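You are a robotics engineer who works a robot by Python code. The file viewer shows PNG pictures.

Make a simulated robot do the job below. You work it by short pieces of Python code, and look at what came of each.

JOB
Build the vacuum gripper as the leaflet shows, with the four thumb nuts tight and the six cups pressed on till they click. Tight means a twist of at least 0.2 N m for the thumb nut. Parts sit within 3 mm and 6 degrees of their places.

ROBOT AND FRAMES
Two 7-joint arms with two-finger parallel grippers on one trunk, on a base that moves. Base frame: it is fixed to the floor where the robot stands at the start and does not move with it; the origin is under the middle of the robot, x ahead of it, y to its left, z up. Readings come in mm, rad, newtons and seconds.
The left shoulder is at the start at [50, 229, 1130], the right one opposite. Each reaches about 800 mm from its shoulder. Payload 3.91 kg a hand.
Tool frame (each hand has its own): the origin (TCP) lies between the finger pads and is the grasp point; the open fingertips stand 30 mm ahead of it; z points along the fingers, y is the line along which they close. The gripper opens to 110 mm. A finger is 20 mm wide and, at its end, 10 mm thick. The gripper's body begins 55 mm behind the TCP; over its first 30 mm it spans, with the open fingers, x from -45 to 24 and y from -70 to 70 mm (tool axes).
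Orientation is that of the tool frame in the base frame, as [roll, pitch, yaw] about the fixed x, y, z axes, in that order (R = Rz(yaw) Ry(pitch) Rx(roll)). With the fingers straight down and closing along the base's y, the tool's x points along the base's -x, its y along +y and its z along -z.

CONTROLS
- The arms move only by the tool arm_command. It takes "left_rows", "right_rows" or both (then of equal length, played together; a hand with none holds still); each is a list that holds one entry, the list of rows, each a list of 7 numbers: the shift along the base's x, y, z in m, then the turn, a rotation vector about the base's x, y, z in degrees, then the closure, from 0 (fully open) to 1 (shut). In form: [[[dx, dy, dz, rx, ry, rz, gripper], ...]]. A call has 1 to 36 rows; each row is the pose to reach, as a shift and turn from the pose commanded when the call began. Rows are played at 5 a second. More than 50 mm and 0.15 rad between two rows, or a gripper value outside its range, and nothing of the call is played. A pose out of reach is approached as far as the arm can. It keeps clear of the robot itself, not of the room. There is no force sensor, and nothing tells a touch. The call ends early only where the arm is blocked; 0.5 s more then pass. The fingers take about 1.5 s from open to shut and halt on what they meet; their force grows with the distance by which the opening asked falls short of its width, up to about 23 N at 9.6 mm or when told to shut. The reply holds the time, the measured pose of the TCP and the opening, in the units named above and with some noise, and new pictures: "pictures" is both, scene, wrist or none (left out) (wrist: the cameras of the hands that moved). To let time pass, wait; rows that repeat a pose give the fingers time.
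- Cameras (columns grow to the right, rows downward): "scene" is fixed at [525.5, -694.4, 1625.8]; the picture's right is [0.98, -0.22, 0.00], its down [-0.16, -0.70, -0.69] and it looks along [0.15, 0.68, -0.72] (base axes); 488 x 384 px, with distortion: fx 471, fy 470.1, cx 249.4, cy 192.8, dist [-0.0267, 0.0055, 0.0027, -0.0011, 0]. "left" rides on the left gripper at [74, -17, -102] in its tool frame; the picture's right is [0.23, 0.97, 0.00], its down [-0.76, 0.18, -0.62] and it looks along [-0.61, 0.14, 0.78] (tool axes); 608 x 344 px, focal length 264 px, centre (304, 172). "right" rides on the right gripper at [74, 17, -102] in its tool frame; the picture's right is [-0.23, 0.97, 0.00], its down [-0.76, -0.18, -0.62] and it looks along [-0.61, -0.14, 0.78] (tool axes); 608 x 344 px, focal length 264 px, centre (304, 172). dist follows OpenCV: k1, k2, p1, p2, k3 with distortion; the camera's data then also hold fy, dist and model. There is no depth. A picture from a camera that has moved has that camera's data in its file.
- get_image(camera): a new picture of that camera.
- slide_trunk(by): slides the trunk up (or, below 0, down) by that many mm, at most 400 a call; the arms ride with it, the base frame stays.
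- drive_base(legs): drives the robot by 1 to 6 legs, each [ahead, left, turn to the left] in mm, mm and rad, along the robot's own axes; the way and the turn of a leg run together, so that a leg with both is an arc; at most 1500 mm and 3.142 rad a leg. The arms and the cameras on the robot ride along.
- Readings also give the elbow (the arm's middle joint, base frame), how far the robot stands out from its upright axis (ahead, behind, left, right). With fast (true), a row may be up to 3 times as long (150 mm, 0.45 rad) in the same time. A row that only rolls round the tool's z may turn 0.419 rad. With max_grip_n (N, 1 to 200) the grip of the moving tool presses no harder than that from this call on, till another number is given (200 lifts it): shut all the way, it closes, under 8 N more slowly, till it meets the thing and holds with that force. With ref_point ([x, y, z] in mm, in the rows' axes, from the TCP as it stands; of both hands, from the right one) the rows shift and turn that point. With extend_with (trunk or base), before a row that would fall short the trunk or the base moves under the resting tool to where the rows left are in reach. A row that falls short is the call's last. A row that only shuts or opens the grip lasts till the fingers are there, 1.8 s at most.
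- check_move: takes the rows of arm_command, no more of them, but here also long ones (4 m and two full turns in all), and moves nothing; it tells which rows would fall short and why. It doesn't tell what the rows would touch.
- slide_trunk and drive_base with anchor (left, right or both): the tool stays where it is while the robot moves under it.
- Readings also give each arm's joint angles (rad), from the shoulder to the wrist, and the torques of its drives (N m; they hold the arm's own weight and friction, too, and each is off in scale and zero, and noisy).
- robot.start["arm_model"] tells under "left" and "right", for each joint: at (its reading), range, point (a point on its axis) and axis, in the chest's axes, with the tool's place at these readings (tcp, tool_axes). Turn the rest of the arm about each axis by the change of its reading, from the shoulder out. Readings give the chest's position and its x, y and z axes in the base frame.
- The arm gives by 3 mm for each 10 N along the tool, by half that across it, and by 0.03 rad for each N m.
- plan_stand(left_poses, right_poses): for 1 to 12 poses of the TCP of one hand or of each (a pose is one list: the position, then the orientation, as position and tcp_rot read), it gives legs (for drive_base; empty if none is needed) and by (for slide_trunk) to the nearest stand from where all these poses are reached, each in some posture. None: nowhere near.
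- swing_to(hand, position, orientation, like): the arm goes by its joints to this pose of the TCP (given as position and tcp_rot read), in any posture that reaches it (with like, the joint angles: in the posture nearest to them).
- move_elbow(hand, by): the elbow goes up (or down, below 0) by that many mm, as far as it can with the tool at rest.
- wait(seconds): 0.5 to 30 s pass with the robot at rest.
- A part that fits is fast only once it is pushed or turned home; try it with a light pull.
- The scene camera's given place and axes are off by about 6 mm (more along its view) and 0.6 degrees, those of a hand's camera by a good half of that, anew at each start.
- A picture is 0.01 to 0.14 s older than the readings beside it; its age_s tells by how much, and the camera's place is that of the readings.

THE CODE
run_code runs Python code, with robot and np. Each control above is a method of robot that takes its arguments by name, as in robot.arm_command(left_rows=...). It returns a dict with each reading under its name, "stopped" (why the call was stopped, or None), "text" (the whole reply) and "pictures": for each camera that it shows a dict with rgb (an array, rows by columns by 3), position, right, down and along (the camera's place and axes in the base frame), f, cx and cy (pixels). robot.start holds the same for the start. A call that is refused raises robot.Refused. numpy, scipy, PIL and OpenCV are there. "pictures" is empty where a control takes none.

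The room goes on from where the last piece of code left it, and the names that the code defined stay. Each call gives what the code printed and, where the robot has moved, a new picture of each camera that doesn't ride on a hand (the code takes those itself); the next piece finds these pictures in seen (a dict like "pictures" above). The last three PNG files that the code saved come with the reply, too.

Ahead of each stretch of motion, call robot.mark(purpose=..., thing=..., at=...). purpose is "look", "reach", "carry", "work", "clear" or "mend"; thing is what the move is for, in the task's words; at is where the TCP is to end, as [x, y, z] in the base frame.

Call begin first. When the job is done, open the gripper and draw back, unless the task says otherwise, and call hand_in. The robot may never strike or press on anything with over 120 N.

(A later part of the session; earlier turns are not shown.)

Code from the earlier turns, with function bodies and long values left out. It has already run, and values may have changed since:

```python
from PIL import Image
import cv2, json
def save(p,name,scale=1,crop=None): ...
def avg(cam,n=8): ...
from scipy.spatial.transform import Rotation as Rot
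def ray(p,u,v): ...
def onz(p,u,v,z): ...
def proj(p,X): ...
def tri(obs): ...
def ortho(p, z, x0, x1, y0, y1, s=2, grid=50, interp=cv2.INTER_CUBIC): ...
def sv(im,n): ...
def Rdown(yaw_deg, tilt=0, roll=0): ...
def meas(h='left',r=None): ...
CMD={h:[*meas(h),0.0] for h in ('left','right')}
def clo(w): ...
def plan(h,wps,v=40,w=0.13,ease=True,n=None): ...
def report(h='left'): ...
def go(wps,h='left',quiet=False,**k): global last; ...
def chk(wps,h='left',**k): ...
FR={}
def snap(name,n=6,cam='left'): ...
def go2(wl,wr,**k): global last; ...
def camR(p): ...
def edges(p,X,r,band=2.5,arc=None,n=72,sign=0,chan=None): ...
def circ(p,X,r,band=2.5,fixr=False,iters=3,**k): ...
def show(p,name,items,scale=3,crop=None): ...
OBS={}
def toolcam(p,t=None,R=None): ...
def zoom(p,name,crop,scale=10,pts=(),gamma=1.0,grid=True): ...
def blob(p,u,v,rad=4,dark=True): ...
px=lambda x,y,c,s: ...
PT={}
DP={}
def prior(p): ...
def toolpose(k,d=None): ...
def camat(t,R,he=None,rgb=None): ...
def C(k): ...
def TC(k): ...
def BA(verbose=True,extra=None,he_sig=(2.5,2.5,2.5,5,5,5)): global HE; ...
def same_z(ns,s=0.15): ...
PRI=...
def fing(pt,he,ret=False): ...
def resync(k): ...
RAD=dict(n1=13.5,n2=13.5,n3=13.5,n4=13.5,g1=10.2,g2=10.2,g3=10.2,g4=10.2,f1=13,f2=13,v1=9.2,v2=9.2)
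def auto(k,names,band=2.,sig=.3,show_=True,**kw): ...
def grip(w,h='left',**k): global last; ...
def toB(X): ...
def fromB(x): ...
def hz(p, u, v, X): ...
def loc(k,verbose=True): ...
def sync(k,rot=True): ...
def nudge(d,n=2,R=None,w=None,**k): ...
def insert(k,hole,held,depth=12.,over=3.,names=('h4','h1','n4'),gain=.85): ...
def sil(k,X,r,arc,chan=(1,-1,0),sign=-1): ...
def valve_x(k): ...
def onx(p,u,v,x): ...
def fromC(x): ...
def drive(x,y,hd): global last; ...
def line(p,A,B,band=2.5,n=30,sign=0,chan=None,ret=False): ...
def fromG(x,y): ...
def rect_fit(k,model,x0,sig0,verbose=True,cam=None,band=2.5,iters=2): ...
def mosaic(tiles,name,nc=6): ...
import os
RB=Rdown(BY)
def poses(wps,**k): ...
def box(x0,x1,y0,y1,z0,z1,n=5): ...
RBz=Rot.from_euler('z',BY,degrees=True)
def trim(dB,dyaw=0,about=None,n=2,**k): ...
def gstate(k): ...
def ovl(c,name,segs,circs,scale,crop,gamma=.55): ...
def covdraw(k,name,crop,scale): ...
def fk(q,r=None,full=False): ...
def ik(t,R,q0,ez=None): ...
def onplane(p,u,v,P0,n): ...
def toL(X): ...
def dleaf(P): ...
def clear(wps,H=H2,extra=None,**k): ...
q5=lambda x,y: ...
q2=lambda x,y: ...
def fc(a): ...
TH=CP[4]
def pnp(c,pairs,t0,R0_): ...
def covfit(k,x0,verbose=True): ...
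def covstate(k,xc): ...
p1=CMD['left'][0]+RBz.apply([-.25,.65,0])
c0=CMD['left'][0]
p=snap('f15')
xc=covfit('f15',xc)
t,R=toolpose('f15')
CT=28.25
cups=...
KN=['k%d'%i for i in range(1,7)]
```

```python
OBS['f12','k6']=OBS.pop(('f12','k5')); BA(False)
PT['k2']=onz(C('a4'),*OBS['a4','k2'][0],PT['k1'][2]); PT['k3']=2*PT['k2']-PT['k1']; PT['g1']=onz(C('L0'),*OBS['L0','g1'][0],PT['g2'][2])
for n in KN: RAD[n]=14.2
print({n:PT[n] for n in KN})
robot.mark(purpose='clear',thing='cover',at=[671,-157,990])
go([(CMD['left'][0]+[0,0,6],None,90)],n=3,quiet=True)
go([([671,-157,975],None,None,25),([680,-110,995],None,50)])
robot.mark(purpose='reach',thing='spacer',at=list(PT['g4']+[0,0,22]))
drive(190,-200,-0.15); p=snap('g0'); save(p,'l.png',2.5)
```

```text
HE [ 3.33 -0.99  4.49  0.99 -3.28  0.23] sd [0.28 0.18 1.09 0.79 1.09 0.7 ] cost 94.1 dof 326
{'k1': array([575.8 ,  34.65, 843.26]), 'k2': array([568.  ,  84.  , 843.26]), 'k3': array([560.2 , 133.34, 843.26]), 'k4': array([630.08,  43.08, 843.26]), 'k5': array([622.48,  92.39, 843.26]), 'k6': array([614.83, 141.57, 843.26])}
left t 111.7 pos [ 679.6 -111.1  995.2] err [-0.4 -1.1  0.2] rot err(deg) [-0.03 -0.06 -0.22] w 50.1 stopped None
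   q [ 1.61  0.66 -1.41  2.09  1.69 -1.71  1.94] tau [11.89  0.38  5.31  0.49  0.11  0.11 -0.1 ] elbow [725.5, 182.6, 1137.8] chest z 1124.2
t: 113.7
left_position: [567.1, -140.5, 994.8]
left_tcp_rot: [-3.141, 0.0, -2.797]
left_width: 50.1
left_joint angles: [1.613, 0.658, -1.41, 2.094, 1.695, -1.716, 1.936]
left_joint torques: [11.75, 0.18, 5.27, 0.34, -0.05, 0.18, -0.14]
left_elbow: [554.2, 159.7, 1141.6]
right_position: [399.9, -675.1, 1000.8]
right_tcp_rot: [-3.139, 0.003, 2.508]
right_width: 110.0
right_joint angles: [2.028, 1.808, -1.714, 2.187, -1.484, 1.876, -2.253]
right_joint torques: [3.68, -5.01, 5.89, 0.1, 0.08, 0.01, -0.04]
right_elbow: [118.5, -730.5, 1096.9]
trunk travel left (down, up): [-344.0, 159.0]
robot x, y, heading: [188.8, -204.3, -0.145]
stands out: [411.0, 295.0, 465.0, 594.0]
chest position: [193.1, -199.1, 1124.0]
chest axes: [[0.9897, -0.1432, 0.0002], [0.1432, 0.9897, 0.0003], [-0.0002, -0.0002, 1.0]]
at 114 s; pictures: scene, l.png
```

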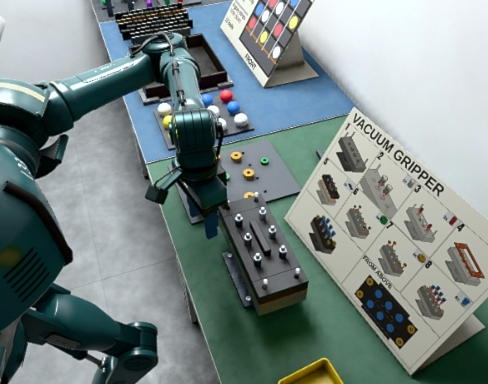

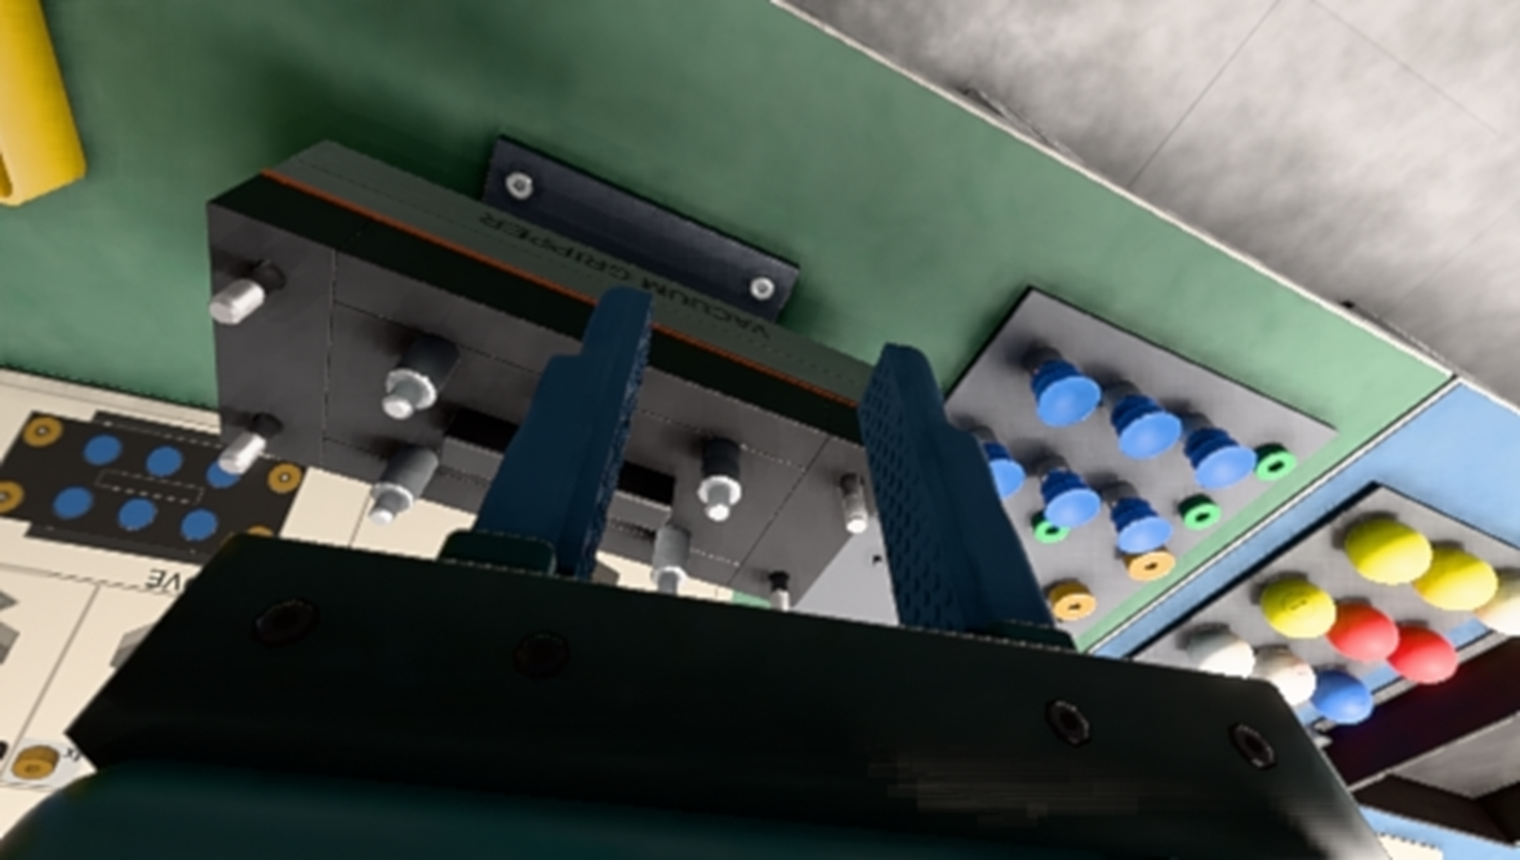

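```python
QN=[]
for i,(x,y) in enumerate([(-25,-50),(-25,0),(-25,50),(25,-50),(25,0),(25,50)]):
    n='q%d'%(i+1); QN.append(n); PT[n]=fromB([x,y,CT+22]); RAD[n]=7.2
SGN={**{n:-1 for n in QN+['sA','sB','sC','sD','sc1','sc2']}}
def vis(k,X):
    """rough test: in the picture and not behind the hand"""
    u_,v_=proj(C(k),X); t,R=toolpose(k); 
    if (X-C(k)['position'])@C(k)['along']<30 or not(6<u_<602 and 6<v_<340): return False
    if v_>205+.14*(u_-94) and u_>60: return False
    tc=TC(k); w=FR[k]['w']
    for s in(1,-1):
        poly=cv2.convexHull(proj(tc,np.array([[x,s*(w/2+y),z] for x in(-10,10) for y,z in((0,30),(11,30),(16,0),(16,-55),(0,-55))])).astype(np.float32))
        if cv2.pointPolygonTest(poly,(float(u_),float(v_)),True)>-4: return False
    return True
def look(k,names,band=2.,verbose=False):
    for it in range(2):
        c=C(k); got=[]
        for n in names:
            OBS.pop((k,n),None)
            if not vis(k,PT[n]): continue
            kw=dict(sign=SGN[n]) if n in SGN else (dict(sign=-1,chan=(1,1,0)) if n[0]=='k' else {})
            f=circ(c,PT[n],RAD[n],band=min(band,RAD[n]*.45),**kw)
            if f is None: continue
            ok=f['mad']<.17 and abs(f['r']-RAD[n])<.45 and f['n']>50
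            if verbose and it: print('  ',n,(f['X']-PT[n])[:2],round(f['r'],2),round(f['mad'],2),f['n'],ok)
            if ok: OBS[k,n]=(f['uv'],.4); got.append(n)
        if got: loc(k,False)
        band=1.3
    if got:
        e=np.array([proj(C(k),PT[n])-OBS[k,n][0] for n in got]); print('look',k,got,'d',DP[k],'max res px',np.abs(e).max().round(2))
    else: print('look',k,'no landmarks')
    return got
BLK=QN+['sA','sB','sC','sD','sc1','sc2']
MAT=['g1','g2','g3','g4','n1','n2','n3','n4']+KN
look('f15',BLK+MAT,verbose=True); look('g0',BLK+MAT,verbose=True); PRI.append(same_z(QN,.1))
sync('g0')
g=PT['g1'].copy(); g[2]=841
robot.mark(purpose='reach',thing='spacer',at=list(g))
go([([560,20,975],RB,36),([552,170,925],None,30),(g+[0,0,45],None,None,25),(g+[0,0,8],None,None,12)])
p=snap('g1'); look('g1',MAT,verbose=True); t,R=toolpose('g1'); print(R.inv().apply(PT['g1']-t)); save(p,'l.png',2.5)
```

```text
q1 [-0.17 -0.01] 7.07 0.1 71 True
   q2 [0.19 0.06] 7.12 0.1 72 True
   q3 [-0.07  0.15] 6.93 0.06 70 True
   q5 [0.2  0.15] 7.02 0.13 60 True
   sA [-0.06 -0.36] 3.14 0.06 72 True
   sC [-0.96  1.65] 4.27 0.14 72 False
   sD [ 0.7 -0.8] 4.03 0.22 63 False
   sc2 [ 0.05 -0.16] 4.41 0.13 72 True
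   g3 [0.14 0.12] 10.23 0.18 72 False
   g4 [0.18 0.08] 10.34 0.13 72 True
   n2 [0.06 0.3 ] 13.8 0.14 72 True
   n3 [0.02 0.37] 13.84 0.15 72 True
   n4 [-0.36  0.59] 13.71 0.32 72 False
   k4 [-0.2  -0.49] 14.06 0.09 48 False
   k5 [-0.22 -0.53] 14.06 0.11 26 False
look f15 ['q1', 'q2', 'q3', 'q5', 'sA', 'sc2', 'g4', 'n2', 'n3'] d [ 0.03  0.07  0.24 -0.05  0.54 -0.23] max res px 0.45
   q1 [-0.03 -0.2 ] 7.2 0.08 66 True
   q3 [0.15 0.14] 7.28 0.09 62 True
   q4 [-0.04 -0.58] 6.99 0.1 40 False
   sA [ 0.12 -0.1 ] 3.37 0.06 72 True
   sC [-0.07  0.29] 3.43 0.14 64 True
   sD [-0.84  0.04] 4.05 0.18 65 False
   sc1 [-0.01 -0.58] 5.15 0.09 72 False
   sc2 [ 0.   -0.23] 5.19 0.04 72 False
   g1 [-0.44 -0.1 ] 10.21 0.14 72 True
   g2 [-0.02 -0.15] 10.19 0.12 72 True
   g3 [0.08 0.31] 10.21 0.09 72 True
   n1 [0.17 0.41] 13.67 0.09 72 True
   n2 [0.38 0.01] 13.68 0.06 72 True
   k1 [-0.49 -0.09] 14.21 0.07 53 True
   k2 [-0.27 -0.15] 14.23 0.08 48 False
   k3 [-0.2  -0.32] 14.07 0.06 40 False
   k5 [-0.12 -0.09] 14.49 0.08 51 True
   k6 [-0.11 -0.04] 14.33 0.09 53 True
look g0 ['q1', 'q3', 'sA', 'sC', 'g1', 'g2', 'g3', 'n1', 'n2', 'k1', 'k5', 'k6'] d [-0.06 -0.46  0.25 -0.54 -0.19 -0.37] max res px 0.49
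sync: true-cmd [-0.28  0.11 -0.13] [-0.   -0.04 -0.06]
left t 117.0 pos [552.9 189.  849. ] err [1.48 1.13 0.  ] rot err(deg) [-0.23  0.14  0.3 ] w 29.6 stopped None
   q [ 1.24  1.69 -1.56  2.11  1.44 -1.28  0.73] tau [ 4.85  4.06  5.22  1.57  0.    0.13 -0.09] elbow [304.0, 329.6, 1127.1] chest z 1121.9
   g1 [-0.84 -0.06] 9.87 0.14 72 True
   g2 [-0.14 -0.08] 10.11 0.13 72 True
   n4 [-0.15  0.19] 13.19 0.17 72 False
   k2 [ 0.15 -0.  ] 14.05 0.05 69 True
   k3 [ 0.59 -0.19] 14.18 0.1 51 True
look g1 ['g1', 'g2', 'k2', 'k3'] d [-0.42 -0.47 -0.2   0.44 -0.34 -1.24] max res px 1.28
[ 0.7   0.2  29.81]
at 117 s; pictures: scene, l.png
```

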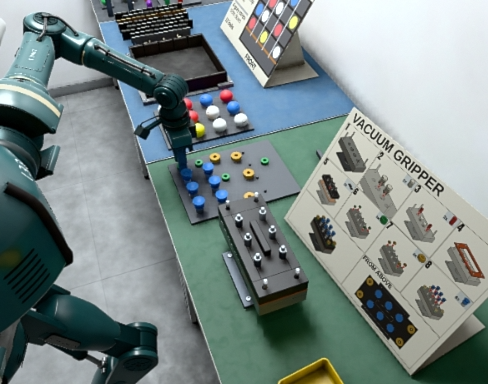

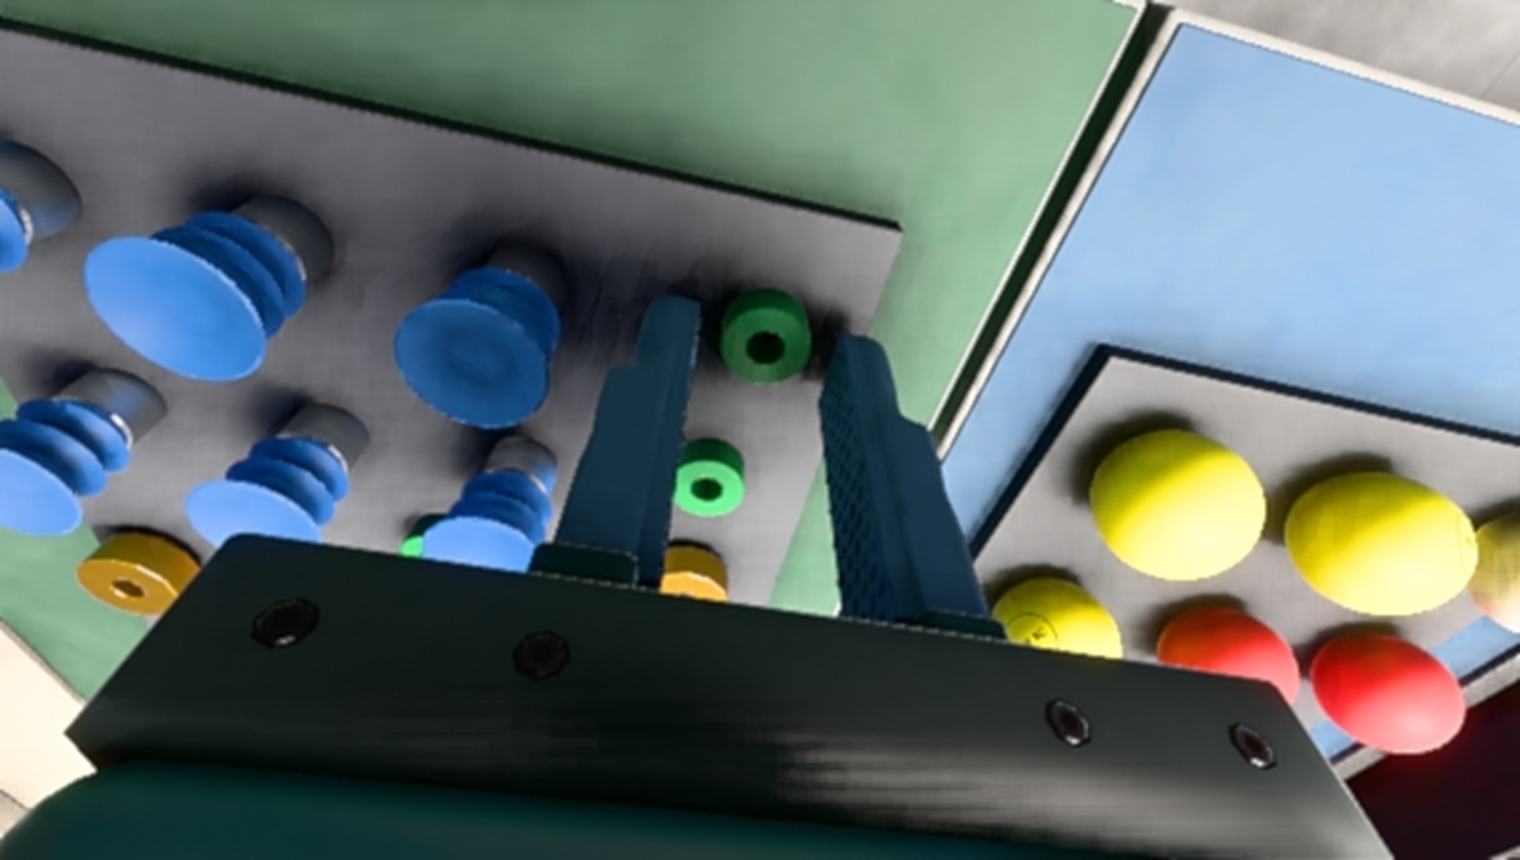

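```python
BA(False)
def ring(k,z,r_out,r_in,x0=(0,0),verbose=True):
    c=TC(k); f=circ(c,[*x0,z],r_in,band=1.8,sign=1); X=f['X']; f=circ(c,X,r_in,band=1.,sign=1)
    o=circ(c,f['X'],r_out,band=1.,arc=(140,220),fixr=True)
    if verbose: print('ring',k,'hole',f['X'],round(f['r'],2),round(f['mad'],2),'outer',o['X'][:2],round(o['mad'],2))
    return f['X']
t,R=toolpose('g1'); zt=R.inv().apply(PT['g1']-t)[2]; X=ring('g1',zt,10,4.3,(1.5,0))
for zb in (8,9,10,11):
    E=edges(TC('g1'),X+[0,0,zb],9.9,1.5,arc=(-45,25),n=15,sign=-1,chan=(-1,1,0)); print(zb,np.median(np.hypot(E[:,0]-X[0],E[:,1]-X[1])))
d=R.apply([X[0],X[1],0]); nudge([.85*d[0],.85*d[1],-7.5],n=3)
grip(0); snap('g2'); t,R=toolpose('g2'); zt=t[2]-PT['g1'][2]; X=ring('g2',zt,10,4.3); zoom(FR['g2'],'l.png',(260,100,350,180),10)
```

```text
HE [ 3.32 -0.99  4.54  0.8  -3.03  0.51] sd [0.27 0.18 1.09 0.75 1.01 0.67] cost 102.0 dof 358
ring g1 hole [ 1.3   0.21 29.92] 4.31 0.05 outer [1.83 0.1 ] 0.07
8 10.400000000000029
9 9.900000000000023
10 9.450000000000017
11 9.100000000000012
left t 117.9 pos [549.8 188.6 841.6] err [-0.5   0.71  0.1 ] rot err(deg) [-0.17  0.15  0.3 ] w 29.6 stopped None
   q [ 1.23  1.69 -1.57  2.11  1.43 -1.25  0.73] tau [ 4.29  3.75  5.28  1.44 -0.07  0.23 -0.13] elbow [306.0, 330.1, 1125.8] chest z 1121.9
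left t 118.5 pos [549.8 188.6 841.6] err [-0.5   0.71  0.1 ] rot err(deg) [-0.17  0.15  0.3 ] w 18.7 stopped None
   q [ 1.23  1.69 -1.57  2.11  1.43 -1.25  0.73] tau [ 4.72  3.98  5.09  1.75  0.03  0.18 -0.12] elbow [306.0, 330.1, 1125.8] chest z 1121.9
ring g2 hole [-0.59 -0.12 23.08] 4.35 0.05 outer [-0.15 -0.03] 0.04
at 119 s; pictures: scene, l.png
```

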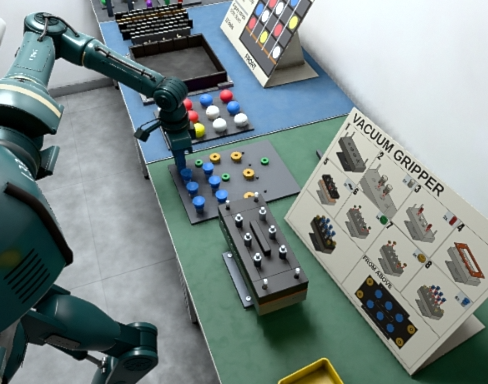

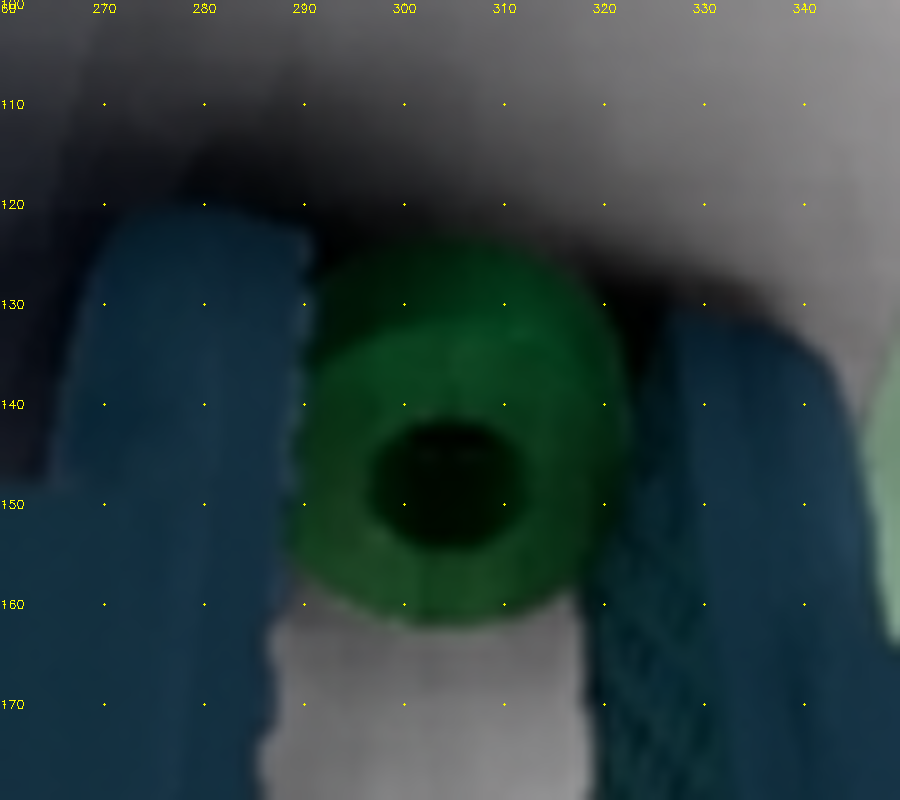

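```python
MAT.remove('g1')
def carry(name,target,held,gap=3.,yaw=None,zs=992,start_up=45):
    """bring the held point (tool frame) to gap above target"""
    R=RB if yaw is None else Rdown(yaw); tg=target+[0,0,gap]-R.apply(held); c0=CMD['left'][0].copy()
    d=tg[:2]-c0[:2]; L=np.linalg.norm(d); f=np.clip((c0[1]-20)/(c0[1]-tg[1]),.15,.55)
    mid=np.array([*(c0[:2]+f*d),max(zs,tg[2]+22)]); 
    robot.mark(purpose='carry',thing=name,at=list(tg))
    go([(c0+[0,0,start_up],None,None,22),(mid,),(np.array([*(tg[:2]-d/L*25),mid[2]]),R),(tg+[0,0,14],None,None,22),(tg,None,None,7)]); return tg
def offset(k,target,held):
    t,R=toolpose(k); e=t+R.apply(held)-target; print('held - target',e,'tilt',np.degrees((R*RB.inv()).as_rotvec())); return e
held=np.array([X[0],X[1],zt+9.2])
carry('spacer',PT['sC'],held)
p=snap('g3'); look('g3',BLK+MAT,verbose=True); X=ring('g3',zt,10,4.3); held[:2]=X[:2]; e=offset('g3',PT['sC'],held); save(p,'l.png',2.5)
```

```text
left t 122.6 pos [ 654.1 -261.4  965.9] err [ 0.41 -1.32 -0.55] rot err(deg) [-0.17  0.15  0.3 ] w 18.7 stopped None
   q [ 1.57  0.24 -1.47  1.5   1.56 -1.67  1.55] tau [14.46  0.57  5.79  1.06 -0.02  0.27 -0.06] elbow [584.1, 32.7, 1127.1] chest z 1125.5
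   q1 [0.26 0.08] 7.14 0.1 66 True
   q2 [-0.02  0.28] 7.16 0.15 60 True
   q3 [0.13 0.26] 6.88 0.1 66 True
   q5 [-0.55 -0.03] 6.8 0.09 54 True
   q6 [0.06 0.08] 7.07 0.1 65 True
   sA [-0.19 -0.31] 3.22 0.11 72 True
   sB [-0.04 -0.34] 3.49 0.11 72 True
   sC [ 1.12 -0.12] 3.88 0.15 67 False
   sc1 [ 0.08 -0.29] 4.81 0.05 72 True
   sc2 [ 0.1  -0.29] 4.94 0.07 72 True
   g3 [0.19 0.16] 10.5 0.13 72 True
   g4 [-0.06  0.29] 10.24 0.16 72 True
   n2 [-0.66  0.38] 14.02 0.07 49 False
   n3 [-0.54  0.14] 13.8 0.15 72 True
   n4 [-0.32 -0.79] 13.32 0.18 72 False
   k4 [-1.02  0.65] 13.57 0.15 63 False
look g3 ['q1', 'q2', 'q3', 'q5', 'q6', 'sA', 'sB', 'sc1', 'sc2', 'g3', 'g4', 'n3'] d [-0.1  -0.07  0.15  1.18  0.23 -0.58] max res px 0.44
ring g3 hole [-0.74 -0.17 23.08] 4.23 0.1 outer [-0.06 -0.08] 0.06
held - target [ 0.15 -0.83  1.77] tilt [-0.07  0.16  0.21]
at 123 s; pictures: scene, l.png
```

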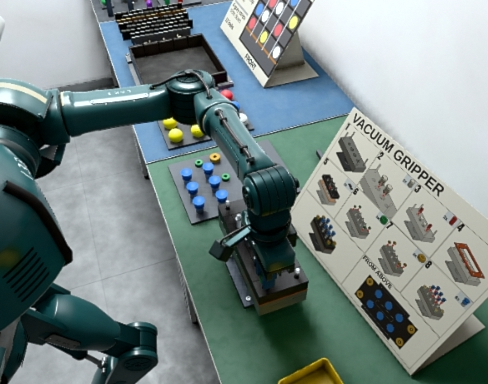

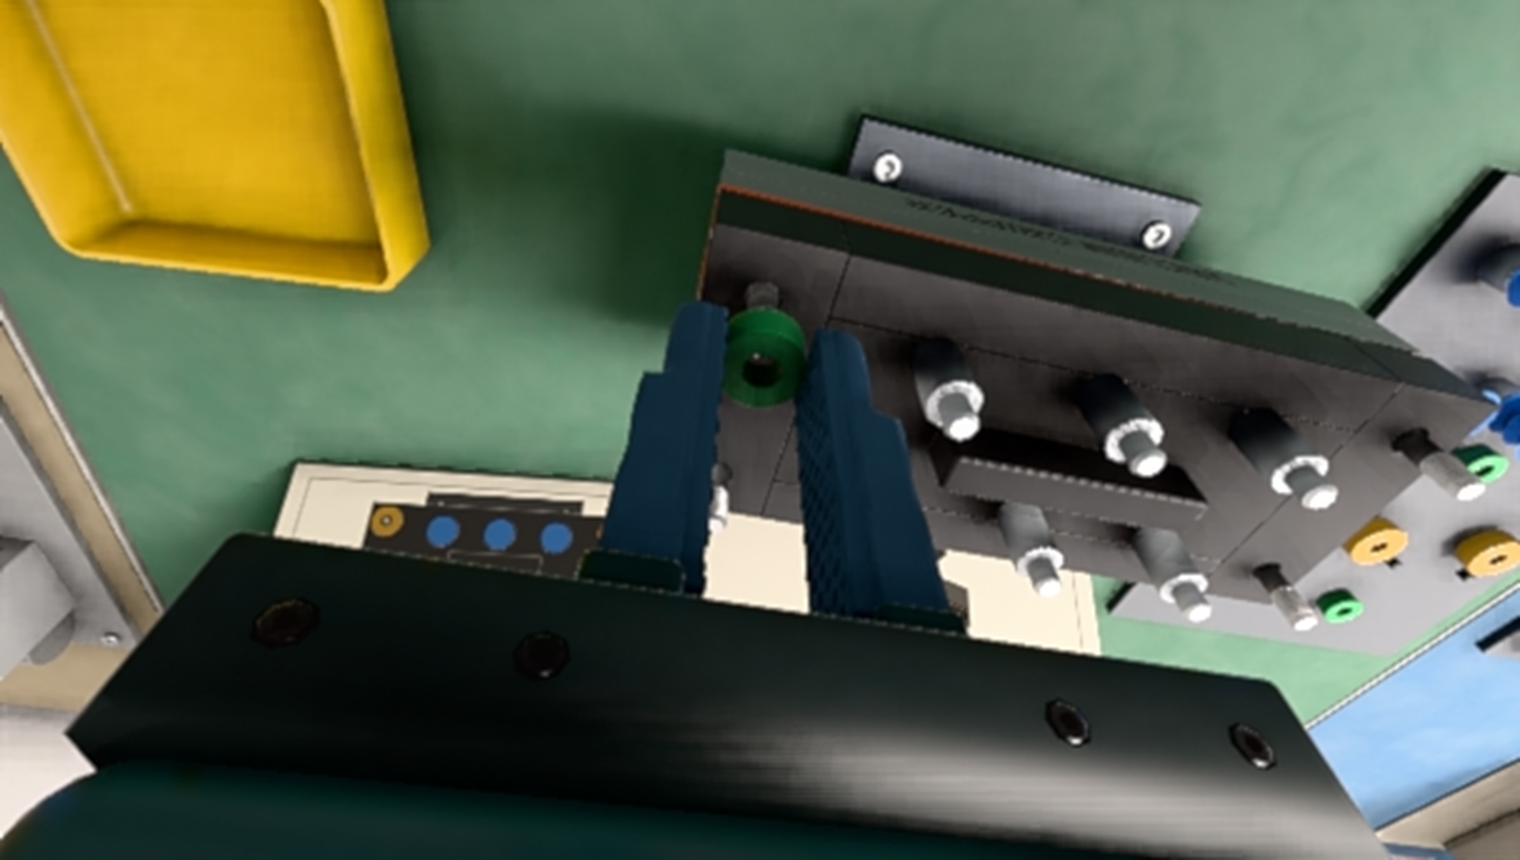

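```python
def put_on(k,e,depth,over=2.5,gain=.85,first=6,lagmax=2.5):
    t,R=toolpose(k); c=CMD['left'][0]+[-gain*e[0],-gain*e[1],0]; z0=c[2]-e[2]; off=t[2]-c[2]
    go([([c[0],c[1],max(z0+1.,min(c[2],z0+1.5))],None,None,.8),([c[0],c[1],z0-first],None,None,3)],ease=False,quiet=True)
    lag=meas()[0][2]-CMD['left'][0][2]-off; print('lag',round(lag,2),'err',meas()[0]-CMD['left'][0])
    if lag>lagmax: return False
    go([([c[0],c[1],z0-depth-over],)],v=6); return True
held[2]=zt+10; e=offset('g3',PT['sC'],held)
robot.mark(purpose='work',thing='spacer',at=list(PT['sC']+[0,0,10]))
ok=put_on('g3',e,23.3)
p=snap('g4'); look('g4',[n for n in BLK+MAT if n!='sC']); e=offset('g4',PT['sC'],held); zoom(p,'l.png',(260,100,350,180),10)
```

```text
held - target [ 0.15 -0.83  0.97] tilt [-0.07  0.16  0.21]
lag 0.15 err [ 0.83  0.07 -1.08]
left t 125.2 pos [ 654.1 -260.9  941.7] err [ 0.53 -1.53  2.02] rot err(deg) [-0.17  0.15  0.3 ] w 18.7 stopped None
   q [ 1.52  0.24 -1.49  1.5   1.52 -1.64  1.54] tau [12.96 -0.61  4.84  0.67 -0.15  0.31 -0.19] elbow [584.1, 34.0, 1113.1] chest z 1125.6
look g4 ['q1', 'q2', 'q3', 'q5', 'sc1', 'sc2', 'g4', 'n3', 'n4'] d [-0.23  0.33  0.14  0.61  0.36 -0.56] max res px 0.42
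held - target [  0.67   0.06 -22.62] tilt [-0.12  0.14  0.18]
at 125 s; pictures: scene, l.png
```

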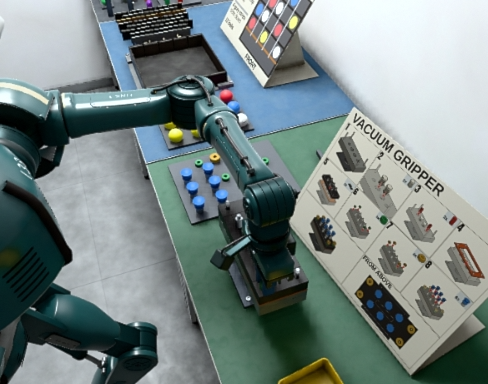

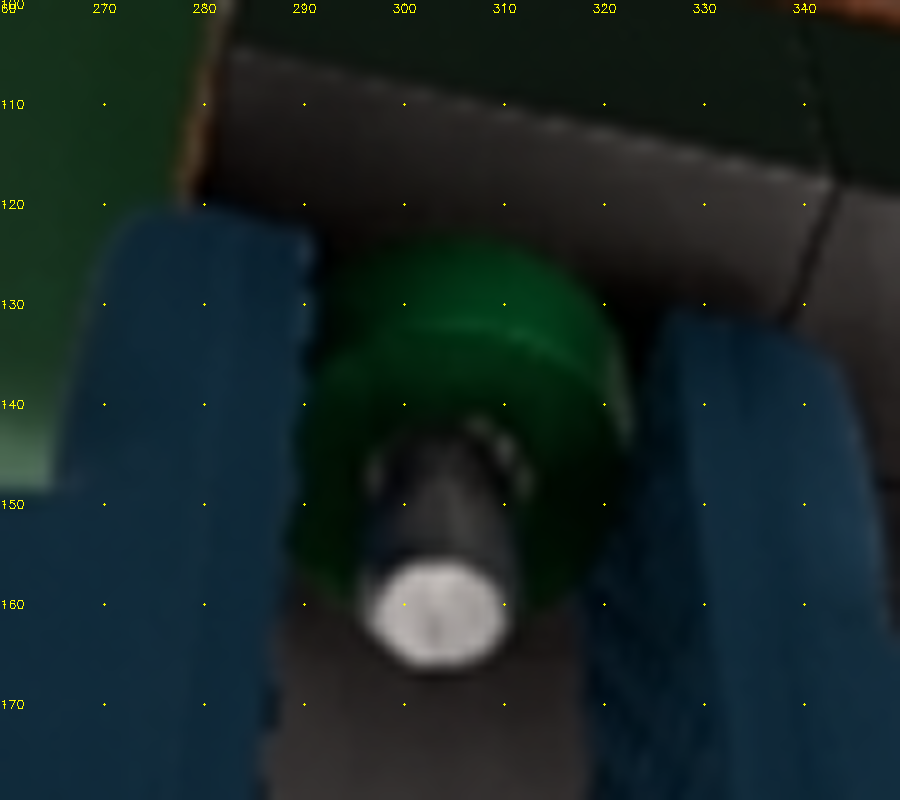

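```python
def rebias(k,gain=.5):
    t,R=toolpose(k); d=t-CMD['left'][0]; CMD['left'][0]=CMD['left'][0]+gain*d
    CMD['left'][1]=Rot.from_rotvec(gain*(R*CMD['left'][1].inv()).as_rotvec())*CMD['left'][1]
def fetch(name,pt,tcpz,wopen,prev,yaw=None,relief=3.,wrel=None,zs=992,key='x'):
    R=RB if yaw is None else Rdown(yaw); c0=CMD['left'][0].copy(); g=PT[pt].copy(); g[2]=tcpz
    robot.mark(purpose='clear',thing=prev,at=[c0[0],c0[1],zs])
    if wrel is not None: go([(c0+[0,0,relief],None,wrel)],n=3,quiet=True)
    robot.mark(purpose='reach',thing=name,at=list(g))
    d=g[:2]-c0[:2]; L=np.linalg.norm(d); f=np.clip((10-c0[1])/(g[1]-c0[1]),.3,.85)
    go([(np.array([*c0[:2],max(c0[2]+22,zs-20)]),None,None,25),(np.array([*(c0[:2]+d/L*30),zs]),),(np.array([*(c0[:2]+f*d),zs-5]),None,wopen),(g+[*(-d/L*8),62],R),(g+[0,0,38],None,None,25),(g+[0,0,9],None,None,16),(g,None,None,6)])
    snap(key); look(key,MAT); t,Rt=toolpose(key); x=Rt.inv().apply(PT[pt]-t); print(pt,'in tool',x); return x
CMD['left'][1]=Rot.from_rotvec(np.radians([-.1,.13,.2]))*CMD['left'][1]; CMD['left'][0]=CMD['left'][0]+[.3,-.2,-.5]
x=fetch('spacer','g2',841,28,'spacer',wrel=28,key='g5')
def spacer_up(pt,stud,x,k1,k2):
    global held,e
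    assert abs(x[0])<3 and abs(x[1])<3
    grip(0); MAT.remove(pt); snap(k1); X=ring(k1,x[2],9.5,4.3,x[:2]); held=np.array([X[0],X[1],x[2]+10])
    carry('spacer',PT[stud],held,gap=2.7)
    p=snap(k2); look(k2,[n for n in BLK+MAT if n!=stud]); X=ring(k2,x[2],9.5,4.3,X[:2]); held[:2]=X[:2]; e=offset(k2,PT[stud],held); save(p,'l.png',2)
spacer_up('g2','sD',x,'g6','g7')
```

```text
left t 130.3 pos [597.9 190.1 841.2] err [0.41 0.59 0.2 ] rot err(deg) [ 0.05 -0.11  0.01] w 27.8 stopped None
   q [ 1.21  1.55 -1.51  1.94  1.45 -1.29  0.7 ] tau [ 5.8   3.52  5.24  1.54  0.01  0.23 -0.04] elbow [342.6, 324.6, 1118.1] chest z 1124.0
look g5 ['g2', 'g3', 'n1', 'n4', 'k3', 'k5'] d [-0.05 -0.42  0.02  0.56 -0.31  1.13] max res px 0.61
g2 in tool [ 0.39 -0.21 22.87]
left t 131.1 pos [597.8 190.  841.3] err [0.31 0.49 0.3 ] rot err(deg) [ 0.05 -0.11  0.01] w 17.9 stopped None
   q [ 1.21  1.55 -1.51  1.94  1.45 -1.29  0.7 ] tau [ 6.49  3.99  5.66  1.36  0.03  0.2  -0.13] elbow [342.6, 324.6, 1118.1] chest z 1124.0
ring g6 hole [ 0.51 -0.38 22.87] 4.35 0.1 outer [0.9  0.19] 0.06
left t 135.2 pos [ 717.4 -250.9  966.5] err [ 1.18  0.18 -0.24] rot err(deg) [ 0.05 -0.11  0.01] w 17.9 stopped None
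   q [ 1.57  0.2  -1.46  1.24  1.53 -1.68  1.33] tau [15.68  0.36  5.62  1.66 -0.04  0.24 -0.12] elbow [583.8, 16.9, 1126.3] chest z 1124.5
look g7 ['q1', 'q2', 'q4', 'q5', 'q6', 'sB', 'sC', 'n3'] d [-0.35  0.39  0.09  1.35 -0.01  1.37] max res px 0.8
ring g7 hole [-0.35 -0.11 22.87] 3.59 0.12 outer [ 0.65 -0.28] 0.05
held - target [0.84 0.75 2.45] tilt [ 0.16 -0.13  0.1 ]
at 135 s; pictures: scene, l.png
```

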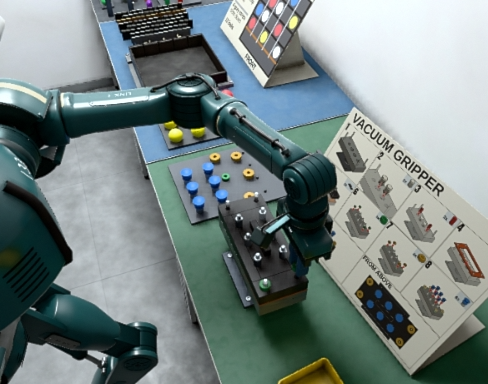

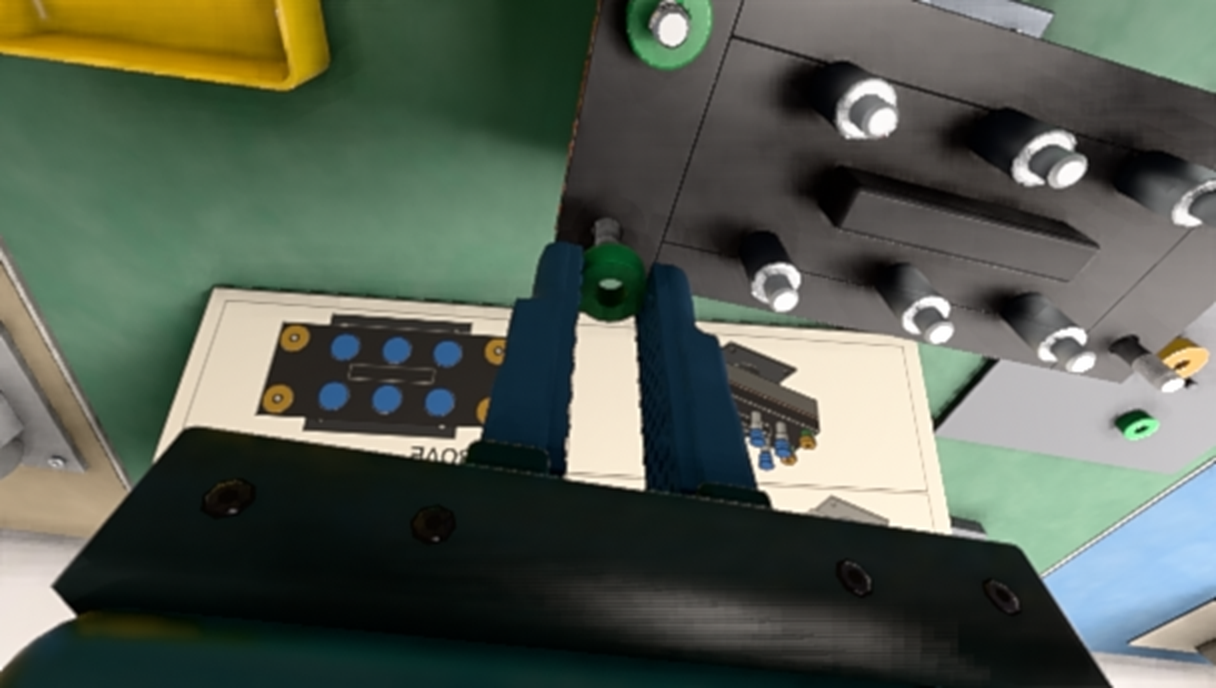

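```python
def ring(k,z,r_out,r_in,x0=(0,0),verbose=True,chan=(-1,1.6,-.6)):
    c=TC(k); f=circ(c,[*x0,z],r_in,band=1.6,sign=1,chan=chan); X=f['X']; f=circ(c,X,r_in,band=.9,sign=1,chan=chan)
    o=circ(c,f['X'],r_out,band=1.,arc=(140,220),fixr=True,sign=-1,chan=chan)
    if verbose: print('ring',k,'hole',f['X'],round(f['r'],2),round(f['mad'],2),'outer',o['X'][:2],round(o['mad'],2))
    return f['X'] if abs(f['r']-r_in)<.35 else np.array([*x0,z])
for k,z in(('g2',23.08),('g3',23.08),('g6',x[2]),('g7',x[2])): X=ring(k,z,9.5,4.3,(.3,-.3))
held[:2]=X[:2]; e=offset('g7',PT['sD'],held)
def spacer_down(k,stud,k2):
    robot.mark(purpose='work',thing='spacer',at=list(PT[stud]+[0,0,10]))
    ok=put_on(k,e,23.3)
    p=snap(k2); look(k2,[n for n in BLK+MAT if n!=stud]); e2=offset(k2,PT[stud],held); zoom(p,'l2.png',(260,100,350,180),6); return ok and e2[2]<-21.5
ok=spacer_down('g7','sD','g8'); print(ok)
```

```text
ring g2 hole [-0.48 -0.13 23.08] 3.94 0.04 outer [-0.62 -0.45] 0.04
ring g3 hole [-0.37 -0.11 23.08] 4.09 0.05 outer [-0.74 -0.39] 0.03
ring g6 hole [ 1.41 -0.4  22.87] 3.28 0.13 outer [ 0.66 -0.59] 0.02
ring g7 hole [ 1.37 -0.31 22.87] 4.52 0.18 outer [ 1.34 -0.45] 0.05
held - target [-0.84  0.31  2.45] tilt [ 0.16 -0.13  0.1 ]
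lag 0.35 err [-0.14 -0.26  0.1 ]
left t 137.7 pos [ 716.1 -250.4  942.6] err [-0.84  0.94  4.1 ] rot err(deg) [ 0.18 -0.21  0.18] w 17.9 stopped None
   q [ 1.52  0.2  -1.48  1.24  1.5  -1.64  1.32] tau [11.83 -0.03  3.24  1.65 -0.11  0.38 -0.06] elbow [588.1, 18.2, 1114.0] chest z 1124.5
look g8 ['q1', 'q2', 'q4', 'q5', 'q6', 'sC', 'g4'] d [ 0.65 -0.24 -0.34  0.04 -0.22 -0.65] max res px 0.68
held - target [  0.01   0.36 -22.8 ] tilt [ 0.14 -0.26  0.15]
True
at 138 s; pictures: scene, l2.png
```

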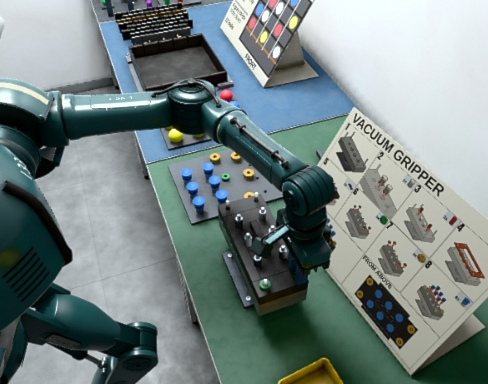

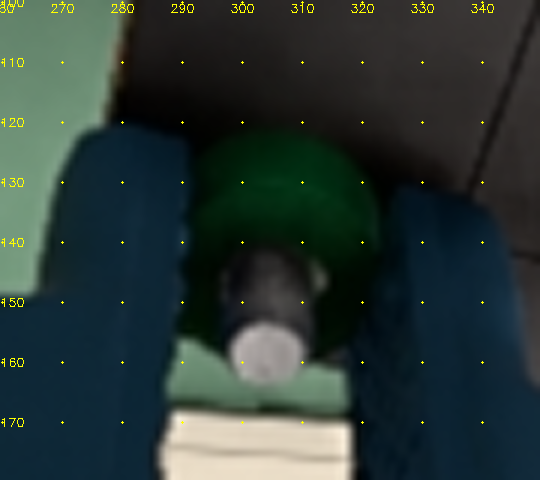

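```python
def ring(k,z,r_out,r_in,x0=(0,0),verbose=True):
    c=TC(k); f=circ(c,[*x0,z],r_in,band=1.6,sign=1); X=f['X']; f=circ(c,X,r_in,band=.9,sign=1)
    o=circ(c,f['X'],r_out,band=1.,arc=(140,220),fixr=True)
    good=abs(f['r']-r_in)<.2 and f['mad']<.13
    if verbose: print('ring',k,'hole',f['X'],round(f['r'],2),round(f['mad'],2),'outer',o['X'][:2],round(o['mad'],2),'' if good else 'NOT USED')
    return f['X'] if good else np.array([*x0,z])
x=fetch('spacer','g3',841,28,'spacer',wrel=28,relief=4,key='g9')
spacer_up('g3','sA',x,'g10','g11')
```

```text
left t 143.0 pos [652.9 123.6 841. ] err [-0.95 -0.3   0.  ] rot err(deg) [ 0.18 -0.21 -0.04] w 27.9 stopped None
   q [ 1.25  1.29 -1.49  1.83  1.42 -1.37  0.83] tau [ 8.75  2.44  5.91  1.8  -0.1   0.2  -0.08] elbow [413.9, 297.9, 1092.5] chest z 1125.5
look g9 ['g3', 'n1', 'k4', 'k5'] d [-0.04 -0.47  0.44 -0.51  0.03  0.18] max res px 0.36
g3 in tool [-0.06 -0.33 23.64]
left t 143.5 pos [652.9 123.2 840.9] err [-0.95 -0.7  -0.1 ] rot err(deg) [ 0.18 -0.21 -0.04] w 19.0 stopped None
   q [ 1.25  1.29 -1.49  1.83  1.42 -1.37  0.84] tau [ 9.2   3.36  5.94  1.81 -0.04  0.25 -0.12] elbow [415.6, 294.9, 1093.7] chest z 1125.5
ring g10 hole [-0.39 -0.1  23.64] 4.37 0.09 outer [-0.31 -0.09] 0.05 
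left t 146.3 pos [625.7 -61.3 968. ] err [-0.36  0.88  0.51] rot err(deg) [ 0.18 -0.21 -0.04] w 18.9 stopped None
   q [ 1.55  0.89 -1.43  2.01  1.61 -1.69  1.41] tau [11.23  0.62  5.55  0.81 -0.11  0.21 -0.17] elbow [517.3, 216.4, 1119.6] chest z 1122.7
look g11 ['q1', 'q2', 'q3', 'q4', 'q6', 'g4', 'n1', 'n2', 'n3', 'n4', 'k1', 'k2'] d [-0.47 -0.31  0.62  0.18 -0.18 -0.44] max res px 0.26
ring g11 hole [-0.3  -0.19 23.64] 4.36 0.05 outer [-0.38 -0.28] 0.05 
held - target [-1.49  0.88  3.41] tilt [ 0.17 -0.23 -0.09]
at 146 s; pictures: scene, l.png
```

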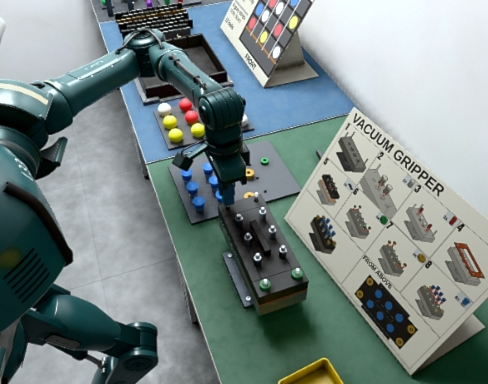

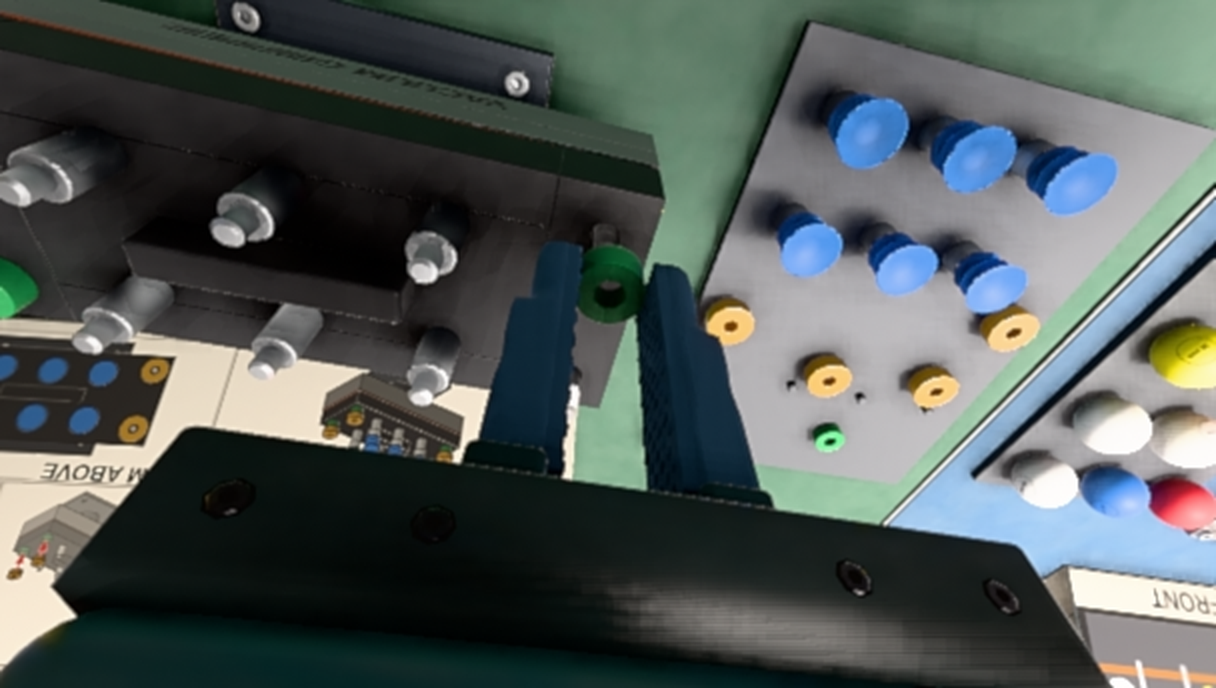

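```python
e[:2]*=.88
ok=spacer_down('g11','sA','g12'); print(ok)
if ok:
    CMD['left'][1]=Rot.from_rotvec(np.radians([.15,-.2,-.05]))*CMD['left'][1]
    x=fetch('spacer','g4',841,28,'spacer',wrel=28,relief=3.5,key='g13')
    spacer_up('g4','sB',x,'g14','g15')
```

```text
lag -0.99 err [-1.07  0.74 -0.28]
left t 149.2 pos [627.1 -63.  942.1] err [-0.07 -0.16  3.82] rot err(deg) [ 0.2  -0.32  0.01] w 18.9 stopped None
   q [ 1.5   0.88 -1.45  2.    1.55 -1.65  1.4 ] tau [ 7.3   0.13  3.12  0.93 -0.18  0.71 -0.17] elbow [515.4, 216.6, 1110.1] chest z 1123.3
look g12 ['q2', 'q3', 'q4', 'q6', 'n2', 'n3', 'n4', 'k1', 'k2'] d [ 0.16 -0.12  0.02  0.34  0.09 -0.08] max res px 0.62
held - target [  0.75  -0.48 -22.3 ] tilt [ 0.19 -0.37 -0.02]
True
left t 153.5 pos [762.  159.4 840.9] err [-0.36  0.18 -0.1 ] rot err(deg) [ 0.08  0.07 -0.04] w 27.5 stopped None
   q [ 1.31  1.03 -1.48  1.26  1.48 -1.41  0.52] tau [12.29  2.33  5.28  1.71 -0.09  0.18 -0.1 ] elbow [479.0, 249.4, 1081.0] chest z 1124.0
look g13 ['g4'] d [-0.26 -0.18 -0.2  -0.02  0.03  0.  ] max res px 0.12
g4 in tool [-0.63  0.3  22.66]
left t 154.3 pos [762.  159.3 840.9] err [-0.36  0.08 -0.1 ] rot err(deg) [ 0.08  0.07 -0.04] w 18.4 stopped None
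   q [ 1.31  1.03 -1.48  1.26  1.48 -1.41  0.52] tau [12.64  2.36  5.72  1.46  0.04  0.13 -0.14] elbow [479.0, 249.4, 1081.0] chest z 1124.0
ring g14 hole [-1.06 -0.24 22.66] 4.36 0.05 outer [-0.8   0.15] 0.06 
left t 157.2 pos [686.4 -54.3 966.7] err [-0.1  -0.81  0.16] rot err(deg) [ 0.2   0.09 -0.04] w 18.4 stopped None
   q [ 1.54  0.82 -1.43  1.76  1.58 -1.7   1.22] tau [12.98  0.76  5.64  1.32  0.    0.22 -0.21] elbow [527.4, 200.2, 1118.8] chest z 1124.0
look g15 ['q5', 'q6', 'sA', 'n2', 'n3', 'n4', 'k5'] d [-0.28  0.47 -0.41 -0.24  0.2   0.  ] max res px 0.26
ring g15 hole [-1.97 -0.29 22.66] 3.59 0.21 outer [-1.07 -0.22] 0.03 NOT USED
held - target [-0.69  0.17  2.65] tilt [ 0.12  0.07 -0.05]
at 157 s; pictures: scene, l2.png, l.png
```

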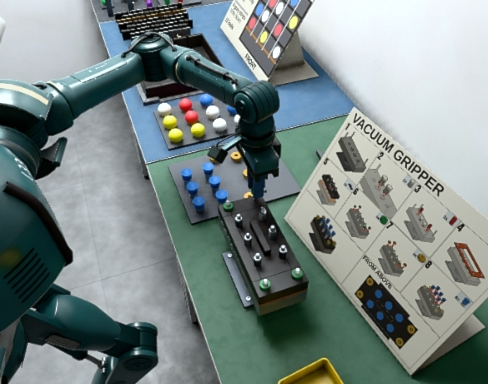

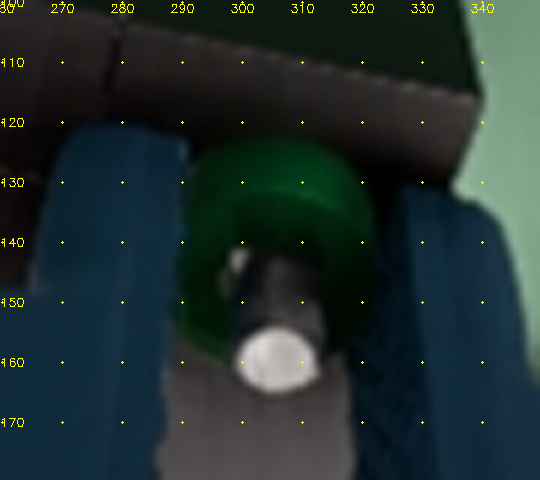

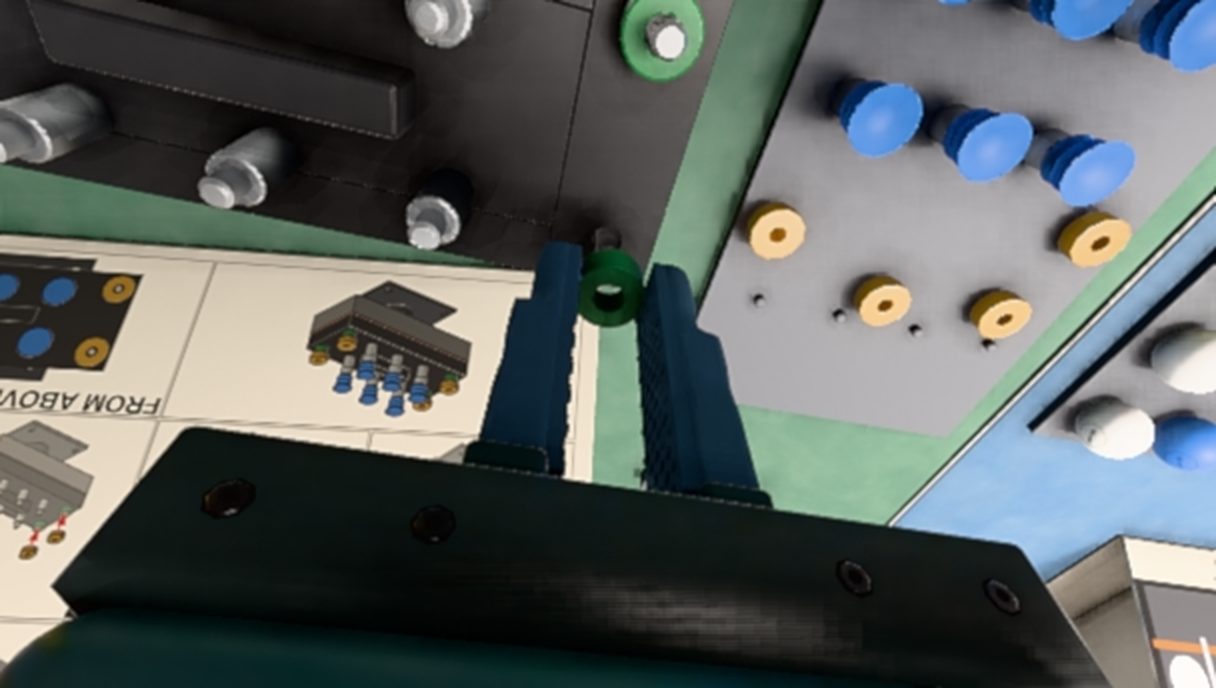

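```python
ok=spacer_down('g15','sB','g16'); print(ok)
tiles=[]
for k,n in(('g1','n4'),('g5','n4'),('g5','n1'),('c2','n3'),('d1','n3'),('g9','n4')):
    c=C(k); uv=proj(c,PT[n]-[0,0,5]); x0,y0=int(np.clip(uv[0]-40,0,528)),int(np.clip(uv[1]-35,0,274))
    c['rgb']=(255*(c['rgb']/255.)**.6).astype(np.uint8)
    show(c,'t.tmp.png',[(PT[n],13.3),(PT[n]-[0,0,10],13.3,(0,255,255)),([*PT[n][:2],808.4],13.3,(255,0,0))],6,(x0,y0,x0+80,y0+70)); tiles.append(np.array(Image.open('t.tmp.png')))
os.remove('t.tmp.png'); mosaic(tiles,'l.png',3)
```

```text
lag 1.76 err [ 0.71 -0.17  1.71]
left t 159.6 pos [687.  -53.6 941.7] err [-0.09  0.03  3.61] rot err(deg) [-0.07 -0.13 -0.04] w 18.4 stopped None
   q [ 1.49  0.82 -1.44  1.76  1.53 -1.65  1.22] tau [10.13  0.75  4.11  1.8   0.12  0.2  -0.05] elbow [528.6, 198.3, 1109.3] chest z 1124.2
look g16 ['q5', 'q6', 'sA', 'n1', 'n3', 'n4', 'k4', 'k5'] d [-0.44 -0.09 -0.49  0.64  0.03  0.28] max res px 0.27
held - target [  0.44   0.   -22.31] tilt [-0.05 -0.14 -0.06]
True
at 160 s; pictures: scene, l2.png, l.png
```

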